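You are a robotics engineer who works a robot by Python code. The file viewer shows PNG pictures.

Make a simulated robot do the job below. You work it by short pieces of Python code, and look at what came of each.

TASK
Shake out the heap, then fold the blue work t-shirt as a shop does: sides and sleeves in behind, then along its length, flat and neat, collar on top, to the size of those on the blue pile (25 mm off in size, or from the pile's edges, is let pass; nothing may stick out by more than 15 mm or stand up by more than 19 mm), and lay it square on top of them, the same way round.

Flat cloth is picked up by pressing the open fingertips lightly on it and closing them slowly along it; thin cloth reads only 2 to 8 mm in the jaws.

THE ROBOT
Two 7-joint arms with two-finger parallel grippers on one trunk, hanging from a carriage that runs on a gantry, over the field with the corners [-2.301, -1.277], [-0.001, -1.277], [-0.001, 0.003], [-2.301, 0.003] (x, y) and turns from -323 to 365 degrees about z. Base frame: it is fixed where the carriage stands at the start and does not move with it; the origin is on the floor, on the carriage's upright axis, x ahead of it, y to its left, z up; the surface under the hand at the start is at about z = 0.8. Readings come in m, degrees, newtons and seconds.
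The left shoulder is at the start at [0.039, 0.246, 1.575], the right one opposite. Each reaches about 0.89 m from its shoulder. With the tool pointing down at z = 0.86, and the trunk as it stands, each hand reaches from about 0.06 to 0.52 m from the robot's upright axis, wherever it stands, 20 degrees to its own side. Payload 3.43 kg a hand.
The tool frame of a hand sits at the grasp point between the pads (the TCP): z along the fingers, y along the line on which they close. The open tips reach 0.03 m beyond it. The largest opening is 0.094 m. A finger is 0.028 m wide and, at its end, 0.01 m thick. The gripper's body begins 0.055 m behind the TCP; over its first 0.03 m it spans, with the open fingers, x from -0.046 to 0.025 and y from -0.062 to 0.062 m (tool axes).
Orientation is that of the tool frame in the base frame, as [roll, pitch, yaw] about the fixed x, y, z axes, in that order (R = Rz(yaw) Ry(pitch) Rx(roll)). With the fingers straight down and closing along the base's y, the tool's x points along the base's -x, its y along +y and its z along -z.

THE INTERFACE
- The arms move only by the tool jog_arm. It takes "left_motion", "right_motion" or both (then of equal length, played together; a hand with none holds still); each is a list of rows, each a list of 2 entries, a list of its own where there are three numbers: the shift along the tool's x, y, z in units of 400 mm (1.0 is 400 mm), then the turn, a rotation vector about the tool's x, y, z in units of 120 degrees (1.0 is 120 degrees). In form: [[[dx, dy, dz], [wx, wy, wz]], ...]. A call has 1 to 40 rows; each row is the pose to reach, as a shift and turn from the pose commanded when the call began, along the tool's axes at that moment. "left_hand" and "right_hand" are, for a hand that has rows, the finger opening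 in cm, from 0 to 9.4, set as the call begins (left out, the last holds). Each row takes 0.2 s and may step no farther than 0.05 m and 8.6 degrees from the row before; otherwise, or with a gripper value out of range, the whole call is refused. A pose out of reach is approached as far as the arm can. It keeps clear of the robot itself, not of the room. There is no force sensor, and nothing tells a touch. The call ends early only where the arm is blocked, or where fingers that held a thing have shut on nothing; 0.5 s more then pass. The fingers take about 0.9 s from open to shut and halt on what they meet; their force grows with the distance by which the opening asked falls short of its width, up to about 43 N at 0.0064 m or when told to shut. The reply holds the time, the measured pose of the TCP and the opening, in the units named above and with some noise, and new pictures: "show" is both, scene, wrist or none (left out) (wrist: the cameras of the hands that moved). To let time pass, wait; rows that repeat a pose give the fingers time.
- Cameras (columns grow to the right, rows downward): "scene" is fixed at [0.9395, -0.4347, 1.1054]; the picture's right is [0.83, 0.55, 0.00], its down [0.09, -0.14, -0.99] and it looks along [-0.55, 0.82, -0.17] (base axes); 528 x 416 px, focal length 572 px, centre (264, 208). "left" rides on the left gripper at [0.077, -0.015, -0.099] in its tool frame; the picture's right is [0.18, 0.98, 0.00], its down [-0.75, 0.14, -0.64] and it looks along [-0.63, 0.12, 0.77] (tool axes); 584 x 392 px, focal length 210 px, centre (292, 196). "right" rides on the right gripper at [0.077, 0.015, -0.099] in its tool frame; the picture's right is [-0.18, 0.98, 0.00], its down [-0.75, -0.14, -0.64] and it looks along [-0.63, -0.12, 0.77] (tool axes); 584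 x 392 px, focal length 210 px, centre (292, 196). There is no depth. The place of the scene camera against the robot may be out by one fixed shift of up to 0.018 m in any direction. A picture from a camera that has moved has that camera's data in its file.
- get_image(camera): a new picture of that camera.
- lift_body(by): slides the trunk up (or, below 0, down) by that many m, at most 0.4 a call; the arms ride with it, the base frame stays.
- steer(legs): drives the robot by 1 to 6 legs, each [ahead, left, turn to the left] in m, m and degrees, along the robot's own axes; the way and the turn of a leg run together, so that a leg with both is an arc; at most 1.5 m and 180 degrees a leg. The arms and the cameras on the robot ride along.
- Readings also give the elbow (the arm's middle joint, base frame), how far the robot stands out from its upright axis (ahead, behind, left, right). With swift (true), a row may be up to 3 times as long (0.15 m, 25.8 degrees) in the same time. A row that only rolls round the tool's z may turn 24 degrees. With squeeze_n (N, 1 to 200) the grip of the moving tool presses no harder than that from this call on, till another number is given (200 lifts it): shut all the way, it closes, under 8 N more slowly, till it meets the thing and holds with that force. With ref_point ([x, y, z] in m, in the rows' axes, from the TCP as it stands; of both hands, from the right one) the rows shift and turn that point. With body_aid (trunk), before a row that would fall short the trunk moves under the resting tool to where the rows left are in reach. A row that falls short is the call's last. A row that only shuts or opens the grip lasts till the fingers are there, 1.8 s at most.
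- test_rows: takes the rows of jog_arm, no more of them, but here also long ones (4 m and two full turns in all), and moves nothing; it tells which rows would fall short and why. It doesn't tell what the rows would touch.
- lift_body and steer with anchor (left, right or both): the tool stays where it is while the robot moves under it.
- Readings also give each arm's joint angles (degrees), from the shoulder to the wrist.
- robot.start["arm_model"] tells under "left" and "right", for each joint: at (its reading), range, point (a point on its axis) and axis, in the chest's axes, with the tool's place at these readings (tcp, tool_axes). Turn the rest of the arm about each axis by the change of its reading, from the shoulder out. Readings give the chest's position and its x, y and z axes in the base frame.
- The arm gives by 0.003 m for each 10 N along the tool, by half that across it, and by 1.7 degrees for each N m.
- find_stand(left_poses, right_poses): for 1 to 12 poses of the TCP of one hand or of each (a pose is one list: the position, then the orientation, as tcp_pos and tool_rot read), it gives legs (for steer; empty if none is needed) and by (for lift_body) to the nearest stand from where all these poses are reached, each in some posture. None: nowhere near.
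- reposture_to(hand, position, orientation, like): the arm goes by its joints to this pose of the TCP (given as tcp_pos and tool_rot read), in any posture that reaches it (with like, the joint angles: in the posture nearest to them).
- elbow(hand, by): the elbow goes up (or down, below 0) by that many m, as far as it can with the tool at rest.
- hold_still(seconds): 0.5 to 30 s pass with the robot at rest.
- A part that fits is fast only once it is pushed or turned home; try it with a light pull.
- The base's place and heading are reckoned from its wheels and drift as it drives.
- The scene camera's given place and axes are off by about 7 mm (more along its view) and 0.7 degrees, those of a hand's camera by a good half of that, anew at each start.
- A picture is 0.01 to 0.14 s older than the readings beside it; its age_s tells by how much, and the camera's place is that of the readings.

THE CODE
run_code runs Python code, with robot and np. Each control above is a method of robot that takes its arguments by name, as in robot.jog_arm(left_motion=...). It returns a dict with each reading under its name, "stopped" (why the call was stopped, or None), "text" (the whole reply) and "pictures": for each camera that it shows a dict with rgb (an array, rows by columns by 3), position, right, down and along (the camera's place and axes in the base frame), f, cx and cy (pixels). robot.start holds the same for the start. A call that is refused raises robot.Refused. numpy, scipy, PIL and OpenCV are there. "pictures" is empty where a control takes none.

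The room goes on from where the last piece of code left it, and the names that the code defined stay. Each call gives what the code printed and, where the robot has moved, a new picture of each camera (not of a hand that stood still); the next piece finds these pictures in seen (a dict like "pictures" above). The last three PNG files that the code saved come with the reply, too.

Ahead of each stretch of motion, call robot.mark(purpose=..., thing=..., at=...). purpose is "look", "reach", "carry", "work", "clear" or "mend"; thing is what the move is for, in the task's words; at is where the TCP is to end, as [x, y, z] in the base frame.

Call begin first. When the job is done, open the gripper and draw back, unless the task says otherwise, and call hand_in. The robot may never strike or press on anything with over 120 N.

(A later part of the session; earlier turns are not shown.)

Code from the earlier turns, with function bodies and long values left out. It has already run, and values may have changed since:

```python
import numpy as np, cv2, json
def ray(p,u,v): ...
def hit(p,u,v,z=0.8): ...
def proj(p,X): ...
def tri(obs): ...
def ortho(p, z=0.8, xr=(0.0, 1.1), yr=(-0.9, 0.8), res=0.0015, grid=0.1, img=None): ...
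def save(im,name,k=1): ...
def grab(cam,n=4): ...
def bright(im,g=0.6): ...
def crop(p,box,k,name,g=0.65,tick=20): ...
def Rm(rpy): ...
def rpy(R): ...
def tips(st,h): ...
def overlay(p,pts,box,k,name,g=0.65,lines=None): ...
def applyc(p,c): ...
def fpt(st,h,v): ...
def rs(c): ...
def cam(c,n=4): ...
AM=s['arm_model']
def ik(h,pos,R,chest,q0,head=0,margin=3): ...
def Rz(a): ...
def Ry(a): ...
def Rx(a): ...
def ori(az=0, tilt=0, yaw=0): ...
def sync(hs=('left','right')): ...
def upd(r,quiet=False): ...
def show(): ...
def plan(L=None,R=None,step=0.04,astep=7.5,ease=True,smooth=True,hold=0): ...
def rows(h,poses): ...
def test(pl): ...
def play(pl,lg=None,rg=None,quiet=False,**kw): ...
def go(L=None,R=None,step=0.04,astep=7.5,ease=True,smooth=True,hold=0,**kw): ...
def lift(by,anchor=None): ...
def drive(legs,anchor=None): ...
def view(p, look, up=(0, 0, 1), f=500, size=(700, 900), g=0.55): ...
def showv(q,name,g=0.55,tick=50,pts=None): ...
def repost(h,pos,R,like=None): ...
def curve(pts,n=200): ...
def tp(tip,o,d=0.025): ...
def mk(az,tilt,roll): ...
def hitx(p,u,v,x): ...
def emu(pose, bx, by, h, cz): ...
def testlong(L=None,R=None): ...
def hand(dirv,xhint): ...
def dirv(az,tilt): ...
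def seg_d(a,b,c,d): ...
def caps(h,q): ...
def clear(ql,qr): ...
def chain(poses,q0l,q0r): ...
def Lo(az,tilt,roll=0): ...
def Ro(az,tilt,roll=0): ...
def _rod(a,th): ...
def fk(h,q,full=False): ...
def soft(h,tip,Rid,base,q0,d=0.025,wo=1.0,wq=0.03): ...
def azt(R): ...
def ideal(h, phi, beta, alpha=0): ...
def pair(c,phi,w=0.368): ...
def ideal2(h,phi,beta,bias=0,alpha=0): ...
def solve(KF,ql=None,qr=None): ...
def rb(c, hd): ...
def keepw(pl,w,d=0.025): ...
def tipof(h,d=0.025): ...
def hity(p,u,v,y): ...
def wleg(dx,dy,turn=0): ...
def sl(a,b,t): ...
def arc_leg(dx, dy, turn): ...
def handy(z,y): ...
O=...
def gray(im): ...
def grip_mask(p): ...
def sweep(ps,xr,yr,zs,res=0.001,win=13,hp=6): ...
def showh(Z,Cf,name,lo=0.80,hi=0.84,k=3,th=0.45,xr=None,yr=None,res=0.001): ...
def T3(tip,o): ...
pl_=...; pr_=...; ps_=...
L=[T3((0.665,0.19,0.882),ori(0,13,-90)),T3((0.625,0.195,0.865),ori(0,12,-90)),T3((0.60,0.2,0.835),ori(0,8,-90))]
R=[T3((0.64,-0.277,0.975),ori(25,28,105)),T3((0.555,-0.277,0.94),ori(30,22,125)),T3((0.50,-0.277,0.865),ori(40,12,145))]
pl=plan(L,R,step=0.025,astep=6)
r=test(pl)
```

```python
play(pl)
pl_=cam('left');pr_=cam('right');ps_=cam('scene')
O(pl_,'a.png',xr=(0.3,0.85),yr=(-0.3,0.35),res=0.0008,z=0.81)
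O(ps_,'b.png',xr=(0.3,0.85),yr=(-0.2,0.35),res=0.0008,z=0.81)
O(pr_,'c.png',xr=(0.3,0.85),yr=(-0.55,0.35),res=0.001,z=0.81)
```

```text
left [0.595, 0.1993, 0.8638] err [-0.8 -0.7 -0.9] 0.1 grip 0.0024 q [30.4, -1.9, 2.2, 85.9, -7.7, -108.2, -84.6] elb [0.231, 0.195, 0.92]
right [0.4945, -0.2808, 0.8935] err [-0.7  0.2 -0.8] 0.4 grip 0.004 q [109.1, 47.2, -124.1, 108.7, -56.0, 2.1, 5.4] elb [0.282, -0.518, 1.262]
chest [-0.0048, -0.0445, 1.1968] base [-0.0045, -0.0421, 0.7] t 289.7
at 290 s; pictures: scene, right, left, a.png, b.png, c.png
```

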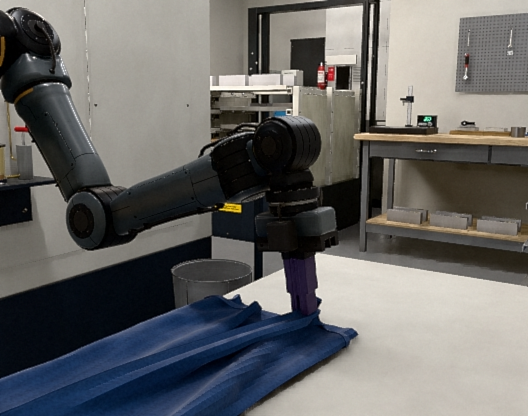

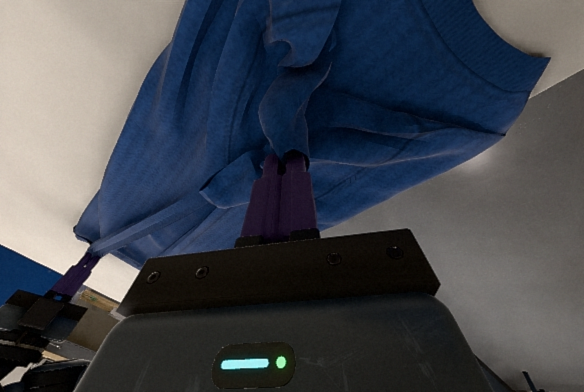

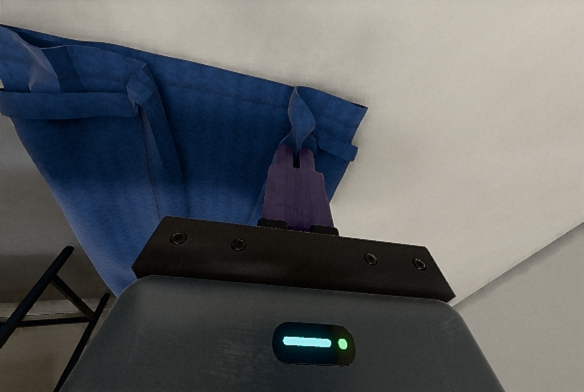

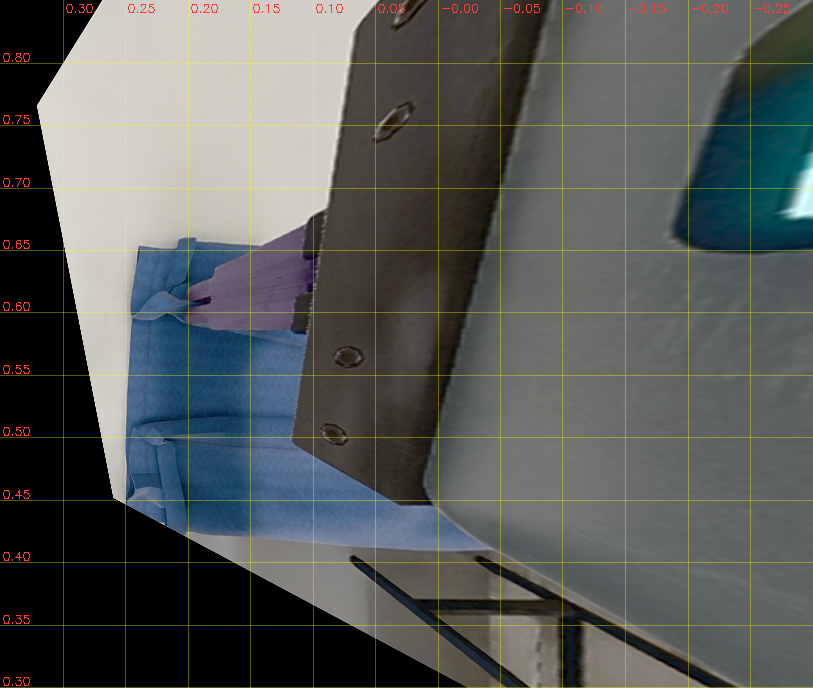

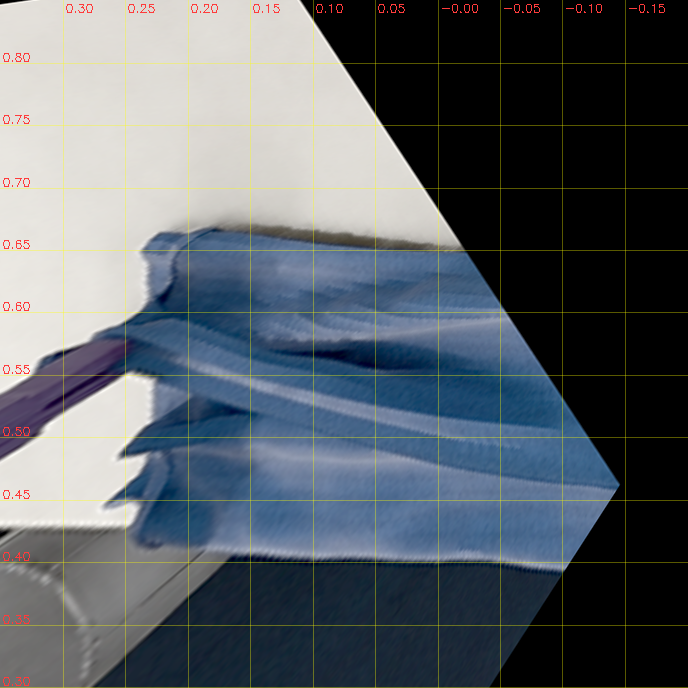

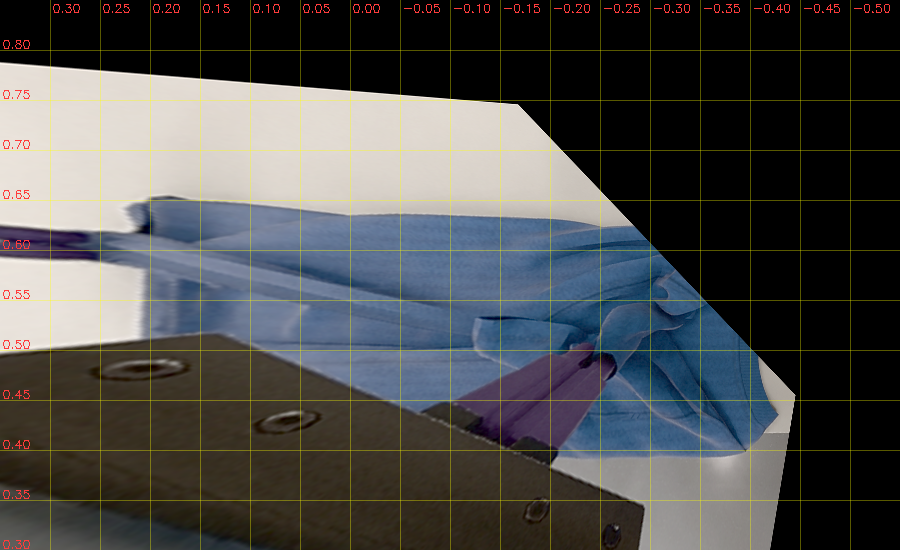

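```python
ps_=cam('scene',8)
crop(ps_,(0,250,400,416),3,'a.png',g=0.55)
crop(pl_,(0,0,400,300),2.6,'b.png',g=0.55)
crop(pr_,(50,0,584,300),2.2,'c.png',g=0.55)
print(pl_['position'],pr_['position'])
```

```text
[0.56639541 0.27806675 0.96118019] [ 0.53487088 -0.35316543  0.99094578]
at 290 s; pictures: a.png, b.png, c.png
```

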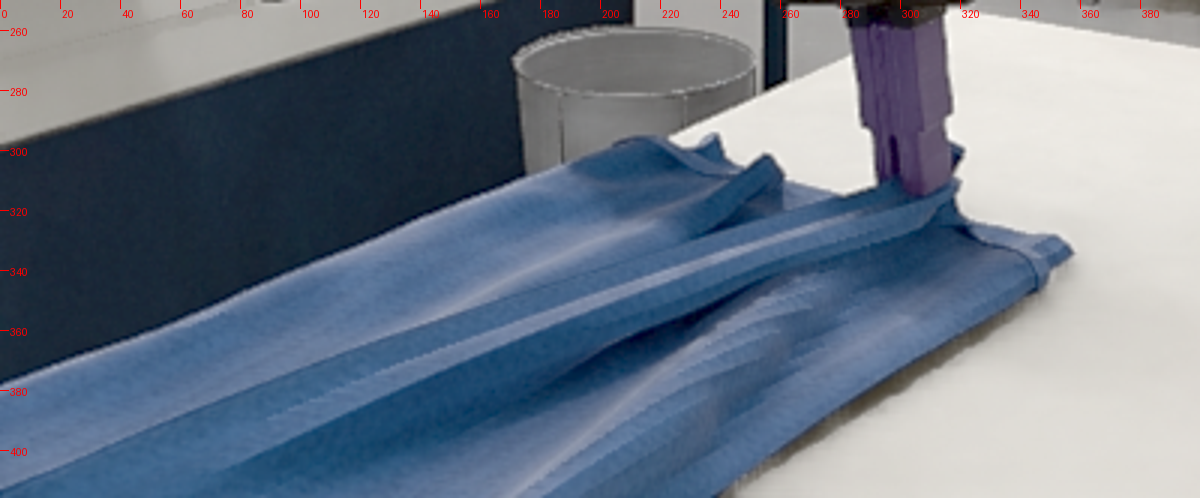

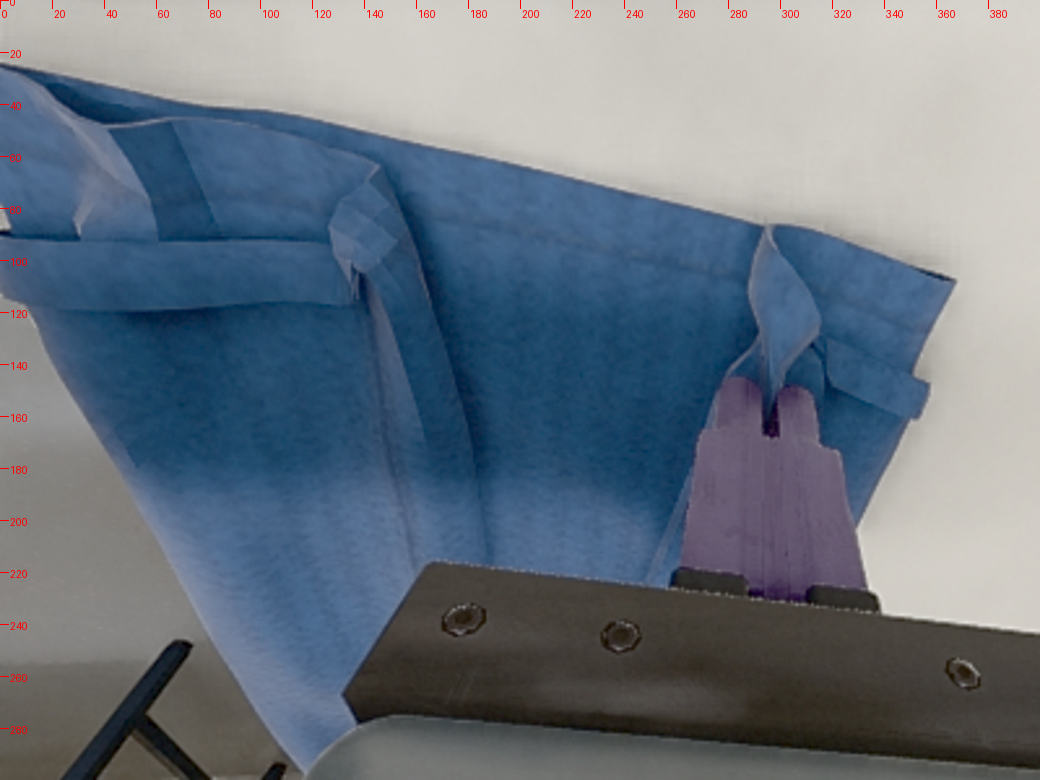

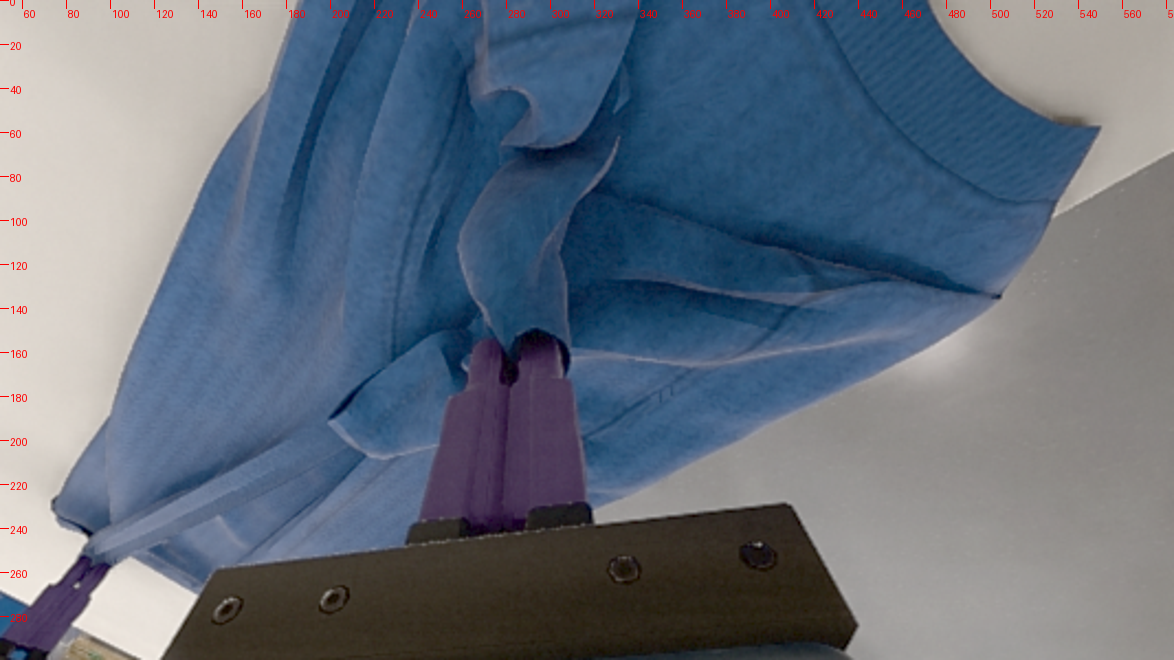

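```python
robot.mark(purpose='mend',thing='blue work t-shirt: let the far fold out to the width of the pile',at=[0.69,-0.27,0.99])
L=[T3((0.635,0.195,0.868),ori(0,12,-90)),T3((0.67,0.19,0.882),ori(0,13,-90)),T3((0.705,0.19,0.865),ori(0,11,-90))]
R=[T3((0.575,-0.27,0.95),ori(30,22,125)),T3((0.65,-0.262,0.995),ori(25,28,105)),T3((0.705,-0.258,0.97),ori(22,32,95))]
pl=plan(L,R,step=0.025,astep=6)
r=test(pl)
if 'every row' in r['text']:
    play(pl)
    pl_=cam('left');pr_=cam('right');ps_=cam('scene')
    O(pl_,'a.png',xr=(0.3,0.85),yr=(-0.3,0.35),res=0.0008,z=0.81)
    O(ps_,'b.png',xr=(0.3,0.85),yr=(-0.2,0.35),res=0.0008,z=0.805)
    O(pr_,'c.png',xr=(0.3,0.85),yr=(-0.55,0.35),res=0.001,z=0.81)
```

```text
12 rows: every row is in reach
left [0.6988, 0.1898, 0.894] err [-0.5 -0.2 -0.4] 0.4 grip 0.0024 q [49.0, -1.0, -0.2, 59.0, -7.1, -96.8, -82.7] elb [0.309, 0.199, 0.998]
right [0.6906, -0.2642, 0.9938] err [ 0.3 -0.2 -1.6] 0.3 grip 0.0037 q [105.3, 37.1, -112.2, 79.1, -49.7, 2.6, 40.9] elb [0.32, -0.469, 1.261]
chest [-0.0046, -0.0445, 1.1968] base [-0.0045, -0.0421, 0.7] t 292.8
at 293 s; pictures: scene, right, left, a.png, b.png, c.png
```

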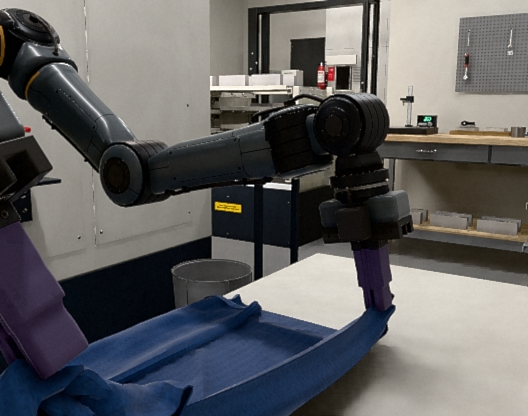

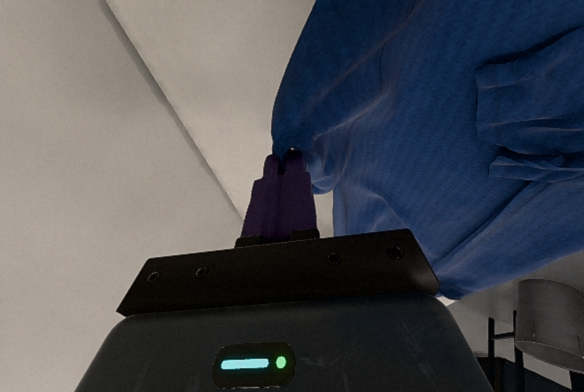

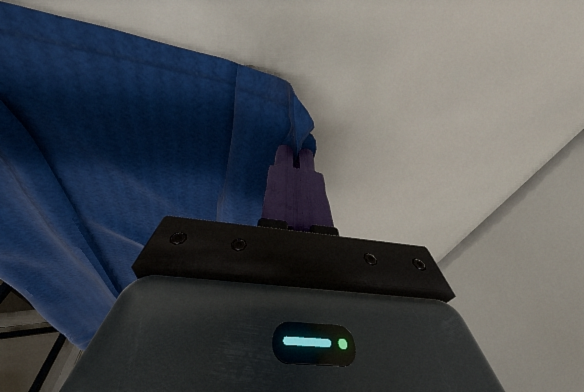

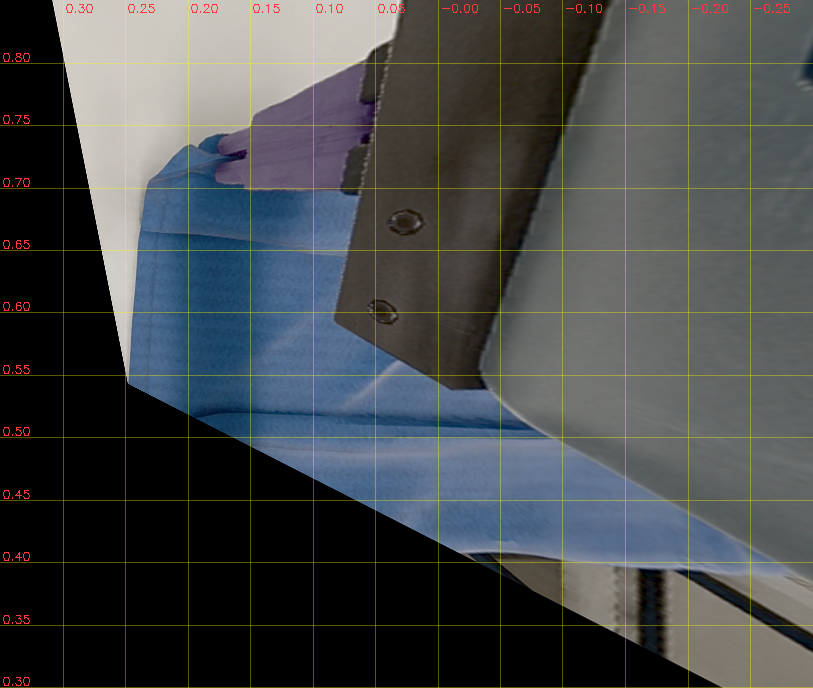

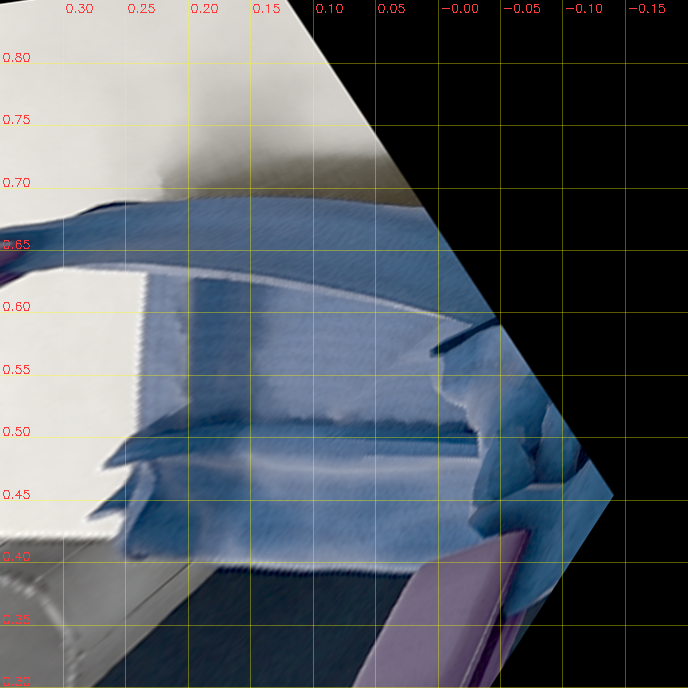

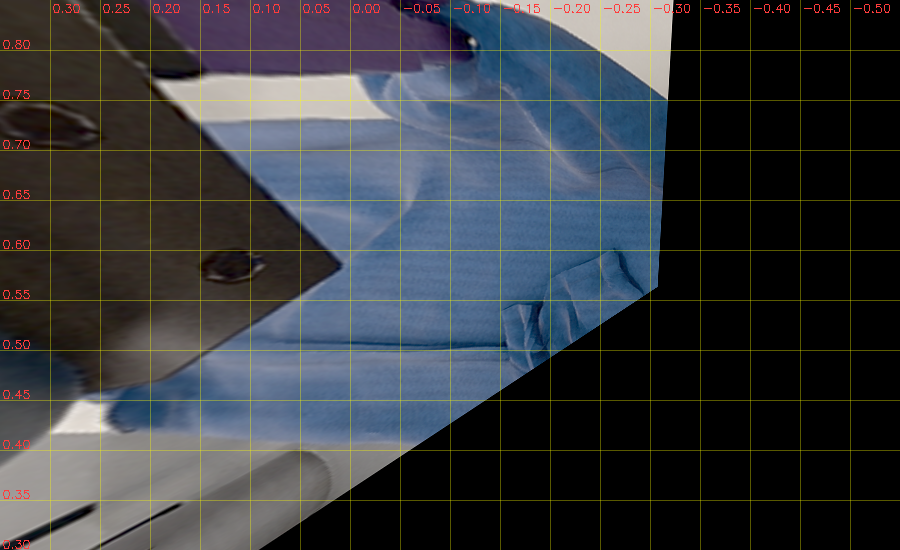

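```python
robot.mark(purpose='work',thing='blue work t-shirt: fold the far side and sleeve in',at=[0.51,-0.262,0.86])
L=[T3((0.685,0.19,0.856),ori(0,10,-90)),T3((0.66,0.19,0.835),ori(0,8,-90))]
R=[T3((0.652,-0.258,0.958),ori(25,28,105)),T3((0.575,-0.26,0.885),ori(30,20,125))]
pl=plan(L,R,step=0.02,astep=6)
r=test(pl)
if 'every row' in r['text']:
    play(pl)
    pl_=cam('left');pr_=cam('right');ps_=cam('scene')
    O(pl_,'a.png',xr=(0.3,0.85),yr=(-0.3,0.35),res=0.0008,z=0.81)
    O(ps_,'b.png',xr=(0.3,0.85),yr=(-0.2,0.35),res=0.0008,z=0.805)
    O(pr_,'c.png',xr=(0.3,0.85),yr=(-0.55,0.35),res=0.001,z=0.81)
```

```text
9 rows: every row is in reach
left [0.6549, 0.1894, 0.8641] err [-0.9 -0.6 -0.6] 0.5 grip 0.0024 q [40.8, -1.3, 0.2, 68.7, -8.0, -101.5, -82.1] elb [0.278, 0.197, 0.961]
right [0.5658, -0.2654, 0.9127] err [-0.3 -0.3 -0.5] 0.4 grip 0.0037 q [106.9, 43.5, -120.6, 99.7, -51.8, 0.2, 21.8] elb [0.298, -0.501, 1.258]
chest [-0.0047, -0.0445, 1.1966] base [-0.0045, -0.0421, 0.7] t 295.4
at 296 s; pictures: scene, right, left, a.png, b.png, c.png
```

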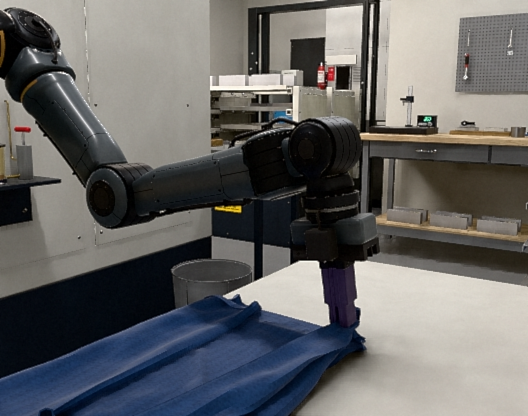

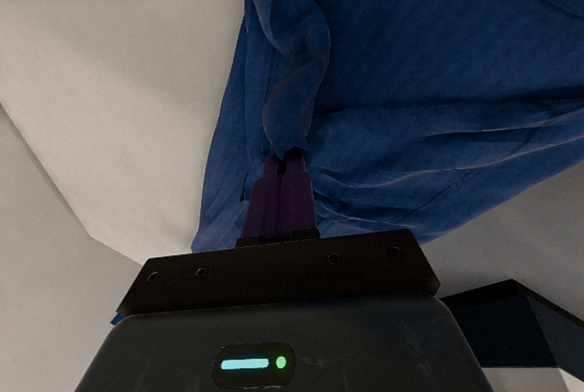

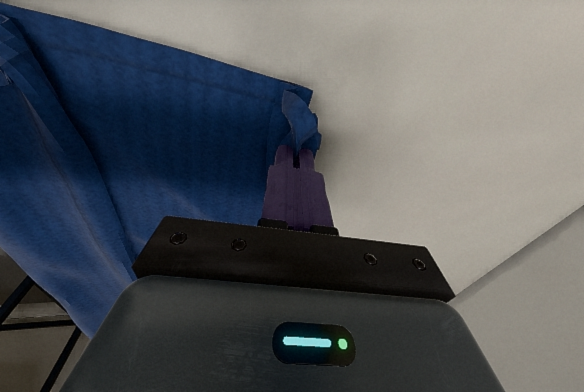

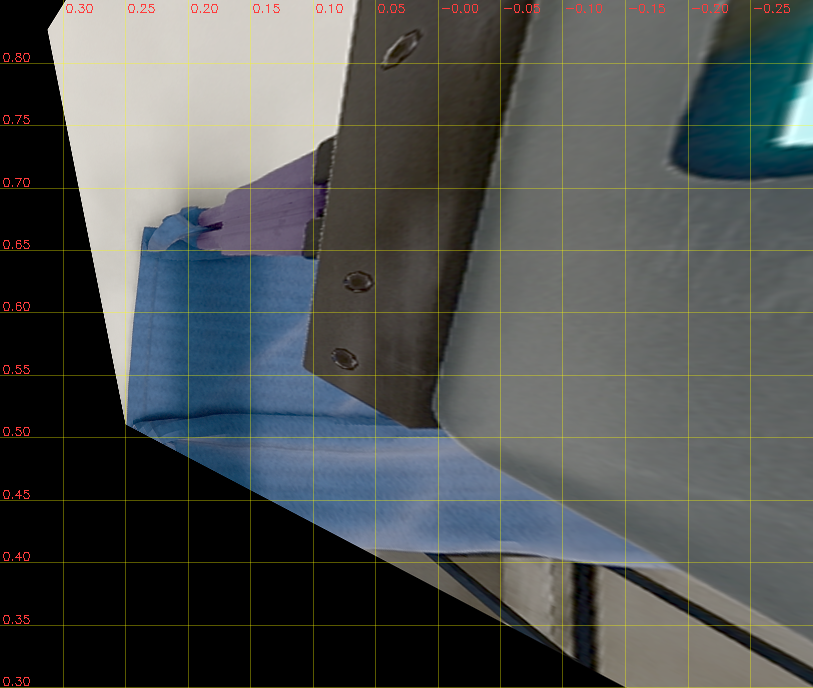

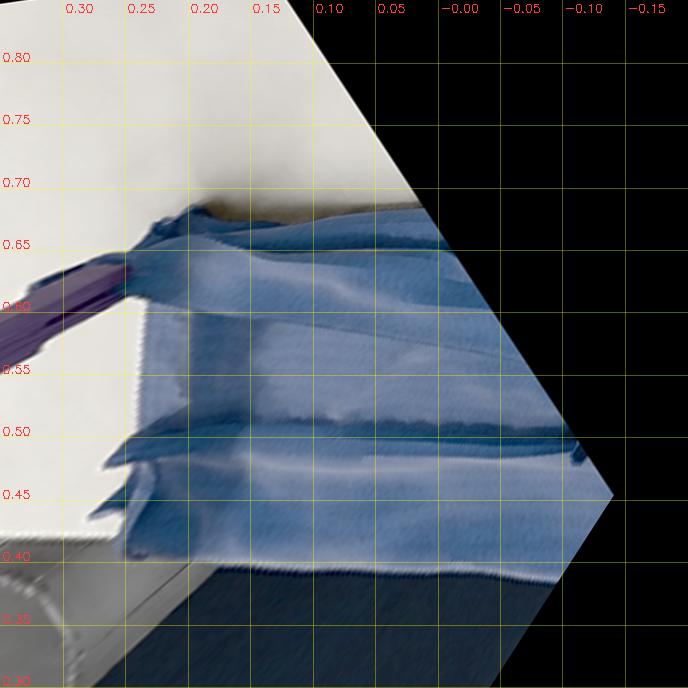

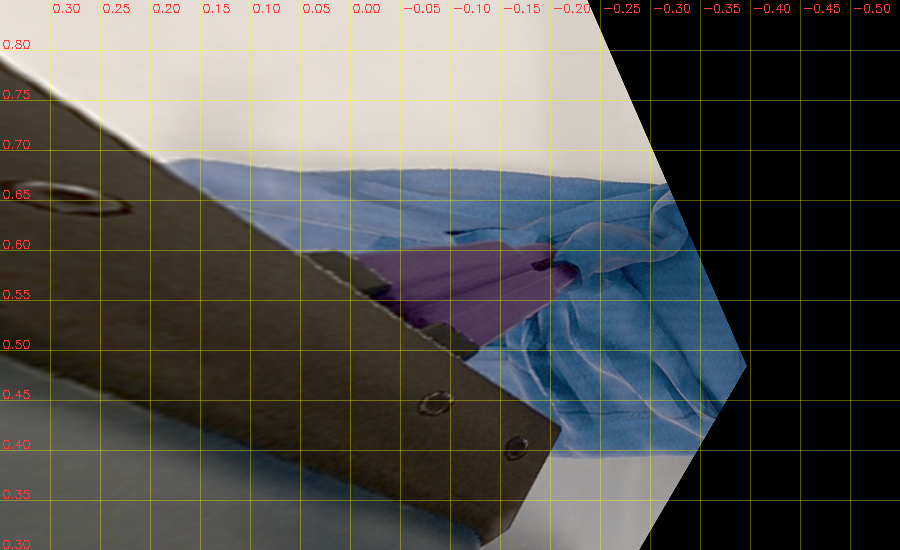

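```python
L=[T3((0.638,0.191,0.822),ori(0,6,-90)),T3((0.618,0.192,0.816),ori(0,4,-90))]
R=[T3((0.535,-0.262,0.85),ori(35,15,138)),T3((0.503,-0.264,0.832),ori(40,10,148))]
pl=plan(L,R,step=0.02,astep=6)
r=test(pl)
if 'every row' in r['text']:
    play(pl)
    pl_=cam('left');pr_=cam('right');ps_=cam('scene')
    O(pl_,'a.png',xr=(0.3,0.85),yr=(-0.3,0.35),res=0.0008,z=0.81)
    O(ps_,'b.png',xr=(0.3,0.85),yr=(-0.2,0.35),res=0.0008,z=0.805)
    O(pr_,'c.png',xr=(0.3,0.85),yr=(-0.55,0.35),res=0.001,z=0.81)
```

```text
6 rows: every row is in reach
left [0.6159, 0.191, 0.8455] err [-0.  -1.  -0.4] 0.4 grip 0.0024 q [35.3, -1.8, 1.2, 75.1, -8.8, -106.6, -82.2] elb [0.254, 0.195, 0.938]
right [0.4992, -0.2678, 0.8607] err [ 0.2 -0.5 -0.8] 0.3 grip 0.0037 q [105.2, 42.4, -125.3, 104.8, -53.9, 1.4, 3.2] elb [0.303, -0.497, 1.249]
chest [-0.0046, -0.0446, 1.1967] base [-0.0045, -0.0421, 0.7] t 297.5
at 298 s; pictures: scene, right, left, a.png, b.png, c.png
```

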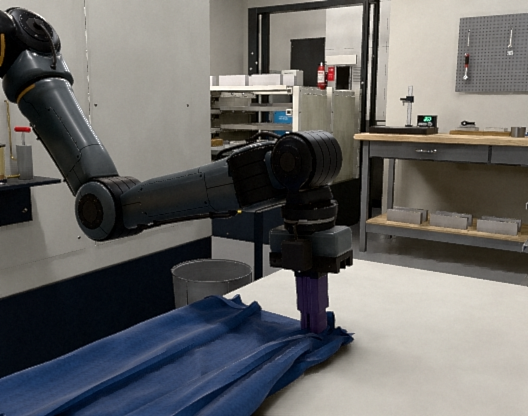

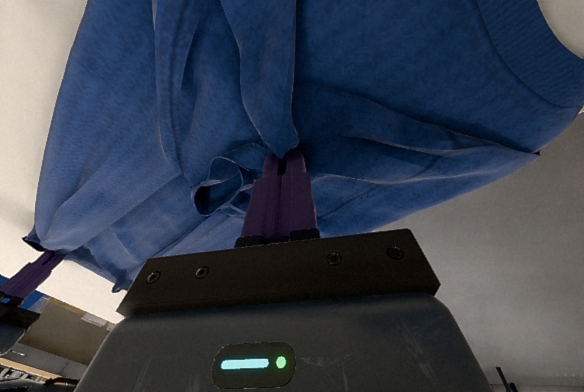

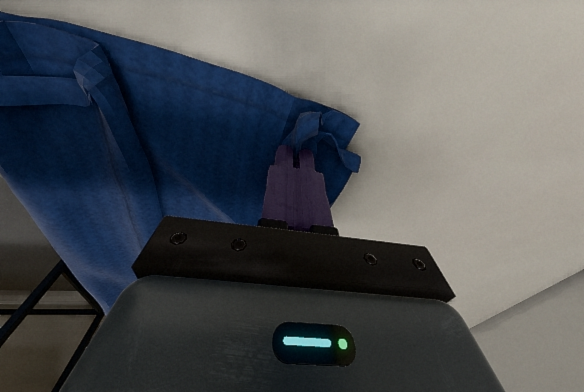

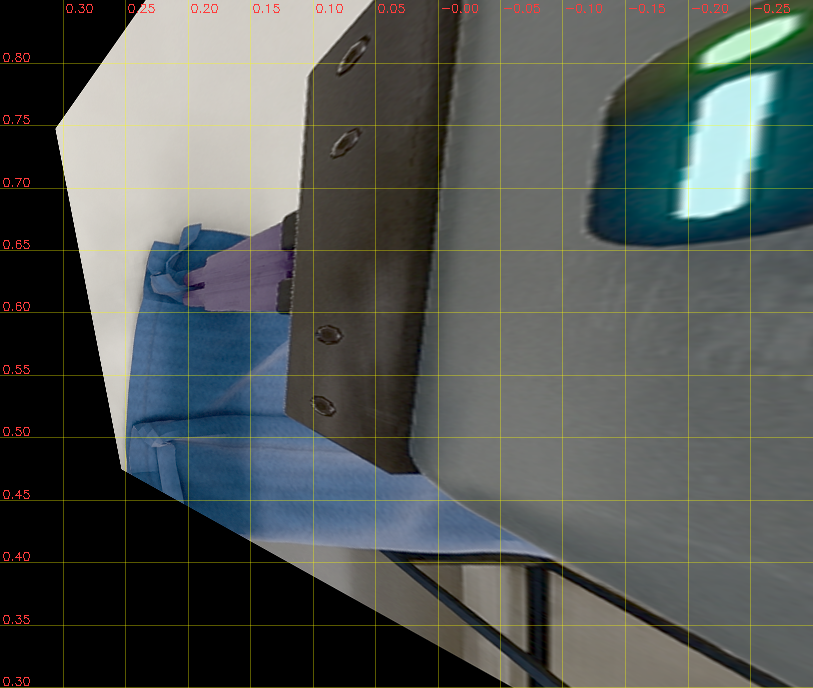

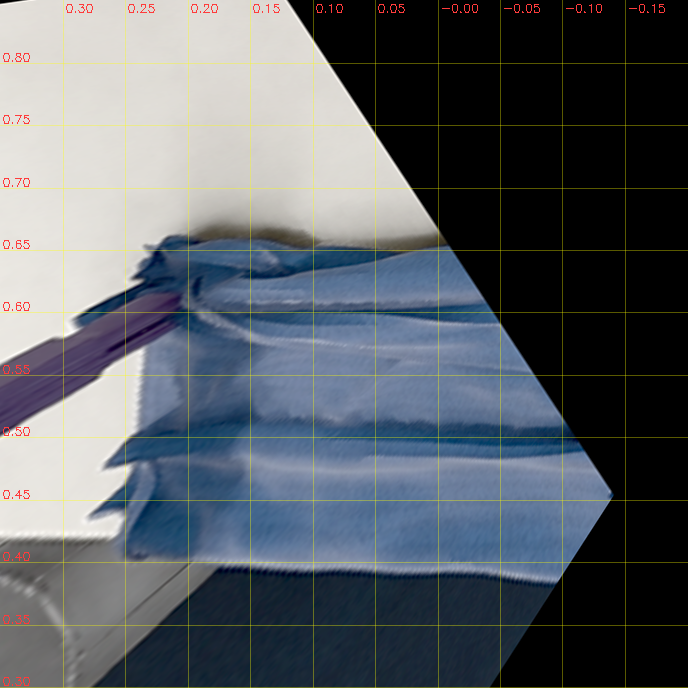

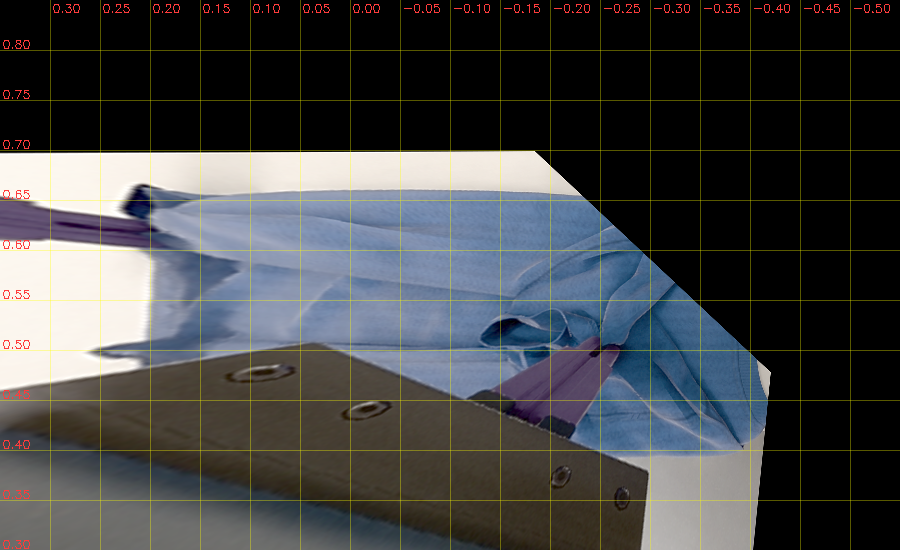

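```python
robot.mark(purpose='mend',thing='blue work t-shirt: let the far fold out to the width of the pile',at=[0.525,-0.255,0.862])
L=[T3((0.645,0.19,0.858),ori(0,10,-90)),T3((0.68,0.188,0.878),ori(0,12,-90)),T3((0.712,0.187,0.86),ori(0,10,-90)),T3((0.69,0.187,0.853),ori(0,10,-90)),T3((0.668,0.187,0.836),ori(0,8,-90))]
R=[T3((0.575,-0.26,0.935),ori(30,22,125)),T3((0.655,-0.255,0.988),ori(25,28,108)),T3((0.70,-0.253,0.968),ori(24,30,102)),T3((0.652,-0.252,0.955),ori(25,28,108)),T3((0.575,-0.252,0.878),ori(30,20,125))]
pl=plan(L,R,step=0.022,astep=6)
r=test(pl)
if 'every row' in r['text']:
    play(pl)
    pl_=cam('left');pr_=cam('right');ps_=cam('scene')
    O(pl_,'a.png',xr=(0.3,0.85),yr=(-0.3,0.35),res=0.0008,z=0.81)
    O(ps_,'b.png',xr=(0.3,0.85),yr=(-0.2,0.35),res=0.0008,z=0.805)
    O(pr_,'c.png',xr=(0.3,0.85),yr=(-0.55,0.35),res=0.001,z=0.81)
```

```text
21 rows: every row is in reach
left [0.6635, 0.1865, 0.8649] err [-0.3 -0.5 -0.8] 0.5 grip 0.0024 q [42.7, -1.4, 0.3, 65.6, -9.4, -100.6, -80.6] elb [0.286, 0.197, 0.969]
right [0.5658, -0.2569, 0.9052] err [-0.3  0.2 -1. ] 0.3 grip 0.0037 q [105.7, 42.6, -120.2, 99.4, -51.2, -0.5, 22.2] elb [0.302, -0.497, 1.254]
chest [-0.0046, -0.0445, 1.1963] base [-0.0045, -0.0421, 0.7] t 302.5
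at 303 s; pictures: scene, right, left, a.png, b.png, c.png
```

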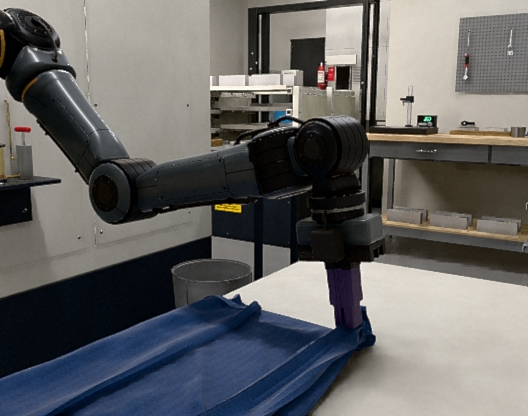

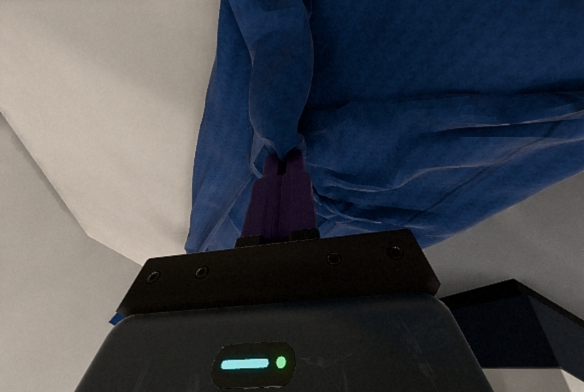

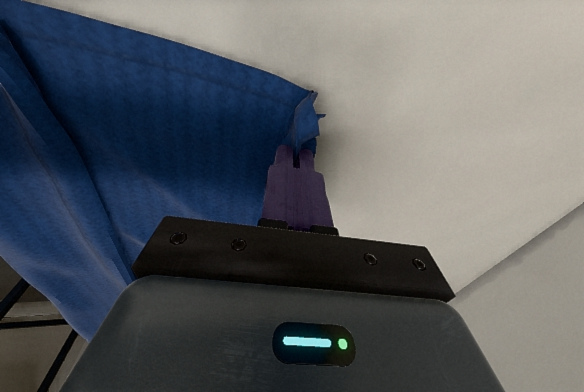

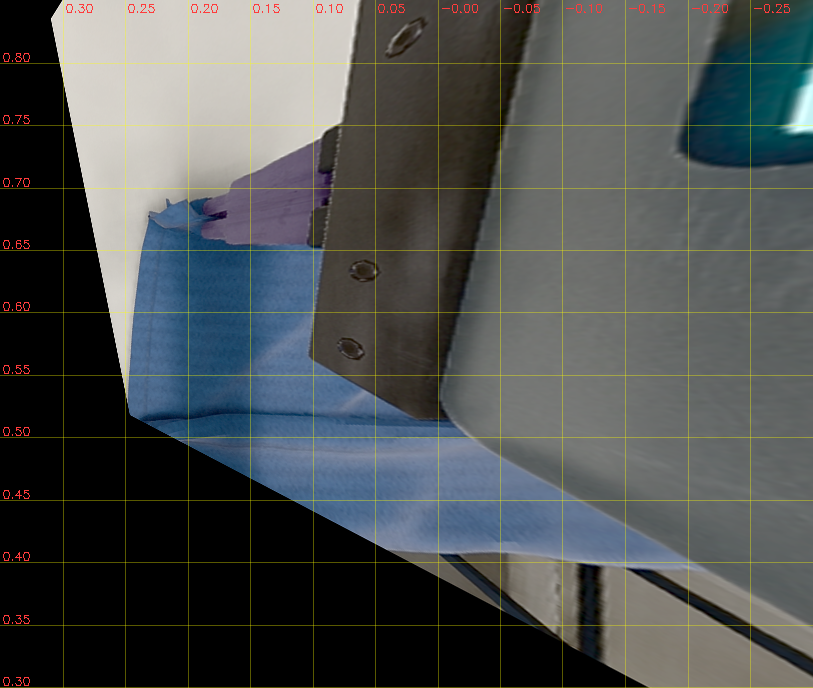

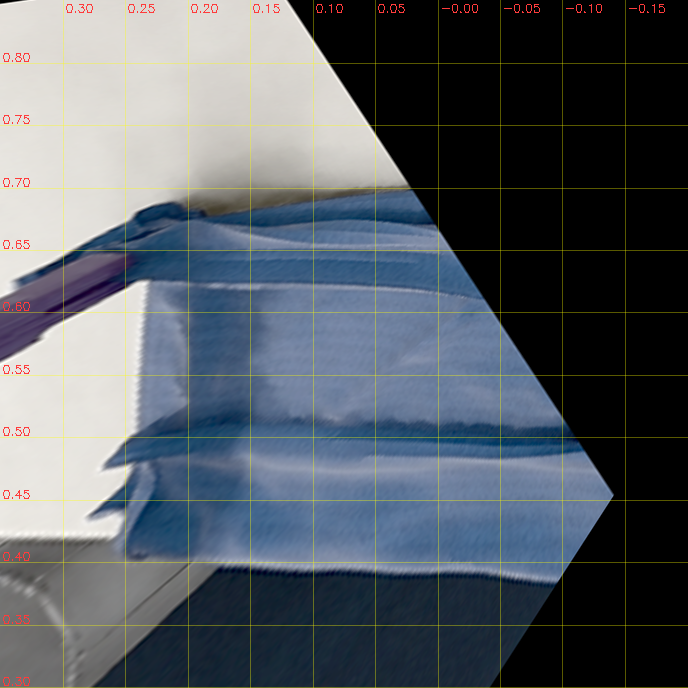

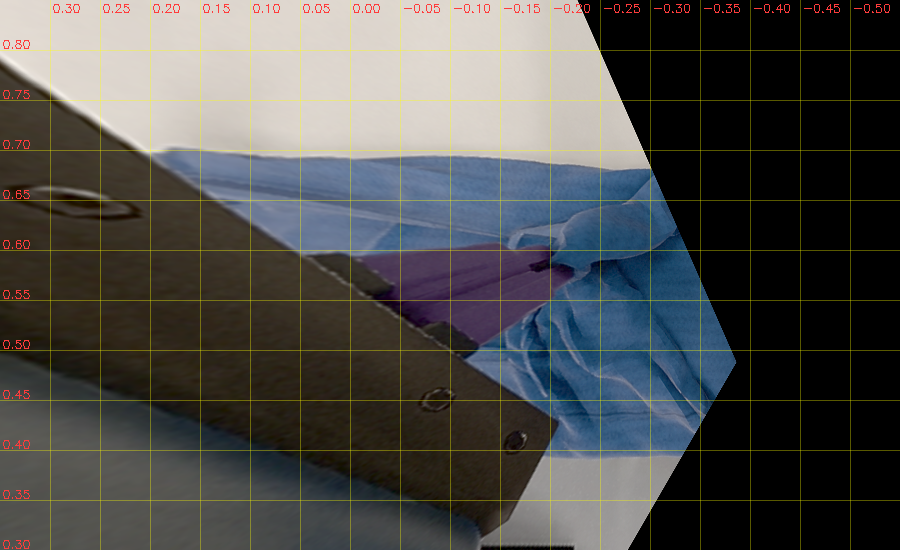

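```python
robot.mark(purpose='work',thing='blue work t-shirt: fold the far side and sleeve in',at=[0.505,-0.259,0.862])
L=[T3((0.655,0.187,0.826),ori(0,6,-90)),T3((0.642,0.188,0.82),ori(0,4,-90))]
R=[T3((0.538,-0.253,0.85),ori(35,15,135)),T3((0.508,-0.255,0.832),ori(40,10,142))]
pl=plan(L,R,step=0.02,astep=6)
r=test(pl)
if 'every row' in r['text']:
    play(pl)
    pl_=cam('left');pr_=cam('right');ps_=cam('scene')
    O(pl_,'a.png',xr=(0.3,0.85),yr=(-0.3,0.35),res=0.0008,z=0.81)
    O(ps_,'b.png',xr=(0.3,0.85),yr=(-0.2,0.35),res=0.0008,z=0.805)
    O(pr_,'c.png',xr=(0.3,0.85),yr=(-0.55,0.35),res=0.001,z=0.81)
```

```text
5 rows: every row is in reach
left [0.6393, 0.1879, 0.8495] err [-0.6 -0.1 -0.4] 0.4 grip 0.0024 q [39.9, -1.8, 1.2, 68.2, -9.8, -104.2, -80.8] elb [0.274, 0.195, 0.957]
right [0.5034, -0.2582, 0.8606] err [-0.6  0.1 -0.9] 0.4 grip 0.0037 q [105.2, 40.5, -125.5, 103.8, -53.5, 2.0, 10.3] elb [0.309, -0.488, 1.251]
chest [-0.0047, -0.0444, 1.1965] base [-0.0045, -0.0421, 0.7] t 304.0
at 304 s; pictures: scene, right, left, a.png, b.png, c.png
```

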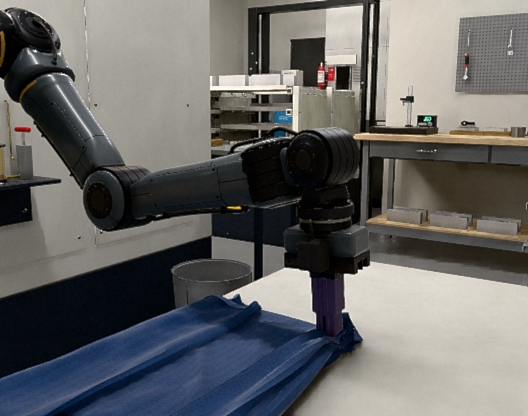

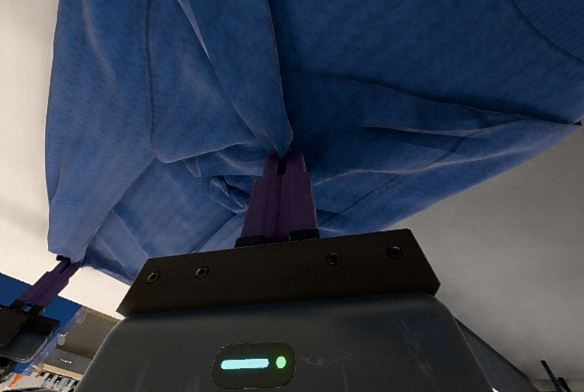

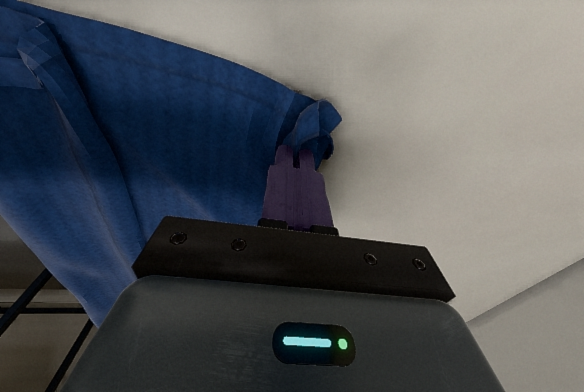

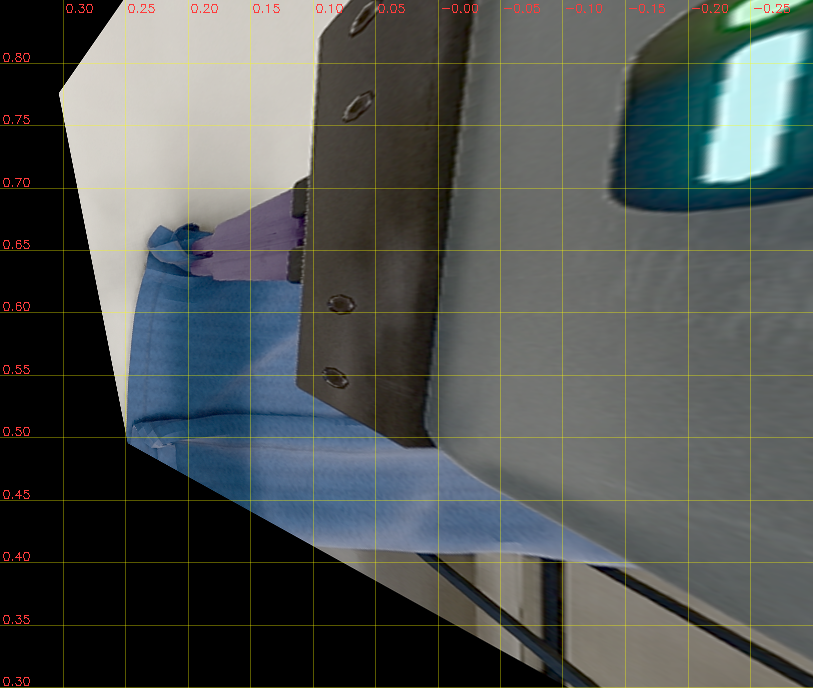

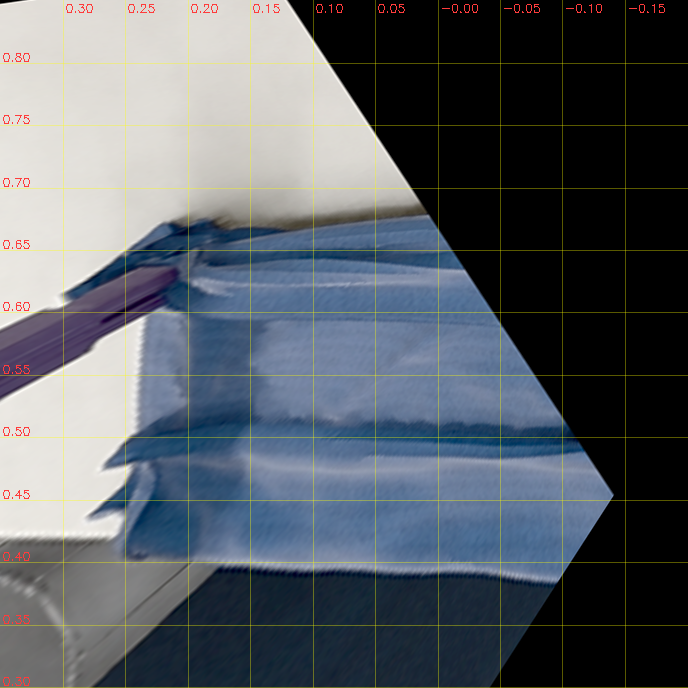

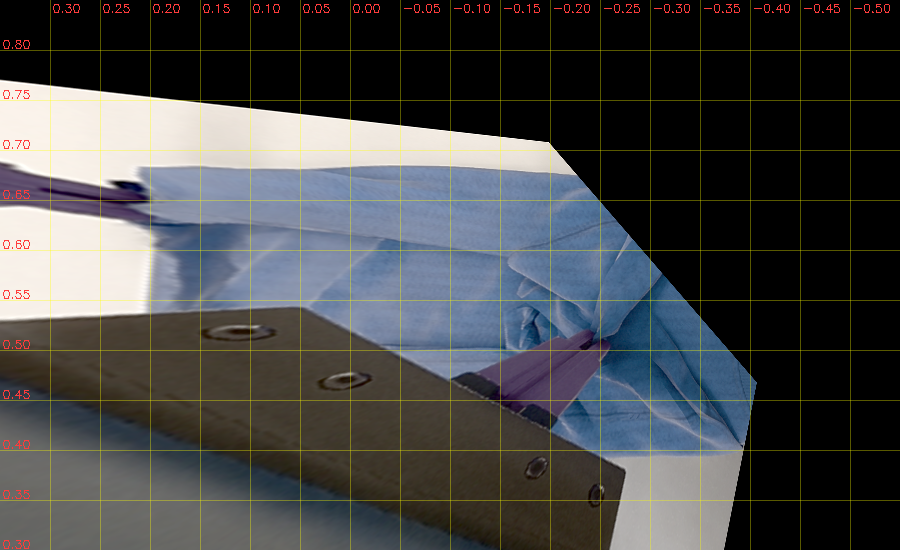

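```python
robot.mark(purpose='clear',thing='blue work t-shirt',at=[0.503,-0.258,0.99])
go(L=[(None,None)],R=[(None,None)],hold=3,lg=2.2,rg=2.2,quiet=True)
lift(0.13)
V1=[cam('left'),cam('right'),cam('scene')]
O(V1[0],'a.png',xr=(0.3,0.85),yr=(-0.3,0.35),res=0.0008,z=0.81)
O(V1[1],'c.png',xr=(0.3,0.85),yr=(-0.55,0.35),res=0.001,z=0.81)
crop(V1[2],(0,250,400,416),3,'b.png',g=0.55)
print(AM['right']['range'],AM['left']['range'])
```

```text
left [0.6389, 0.188, 0.9786] err [0. 0. 0.] 0.0 grip 0.0224 q [39.7, -1.7, 0.6, 68.2, -8.0, -104.0, -82.1] elb [0.273, 0.195, 1.086]
right [0.5035, -0.2583, 0.9906] err [0. 0. 0.] 0.0 grip 0.0218 q [105.4, 40.3, -125.8, 103.7, -53.3, 2.2, 10.3] elb [0.31, -0.487, 1.382]
chest [-0.0049, -0.0445, 1.3268] base [-0.0045, -0.0421, 0.7] t 307.5
[[-66.0, 170.0], [-23.0, 147.0], [-147.0, 147.0], [2.0, 144.0], [-84.0, 84.0], [-115.0, 115.0], [-172.0, 172.0]] [[-66.0, 170.0], [-23.0, 147.0], [-147.0, 147.0], [2.0, 144.0], [-84.0, 84.0], [-115.0, 115.0], [-172.0, 172.0]]
at 308 s; pictures: scene, right, left, a.png, c.png, b.png
```

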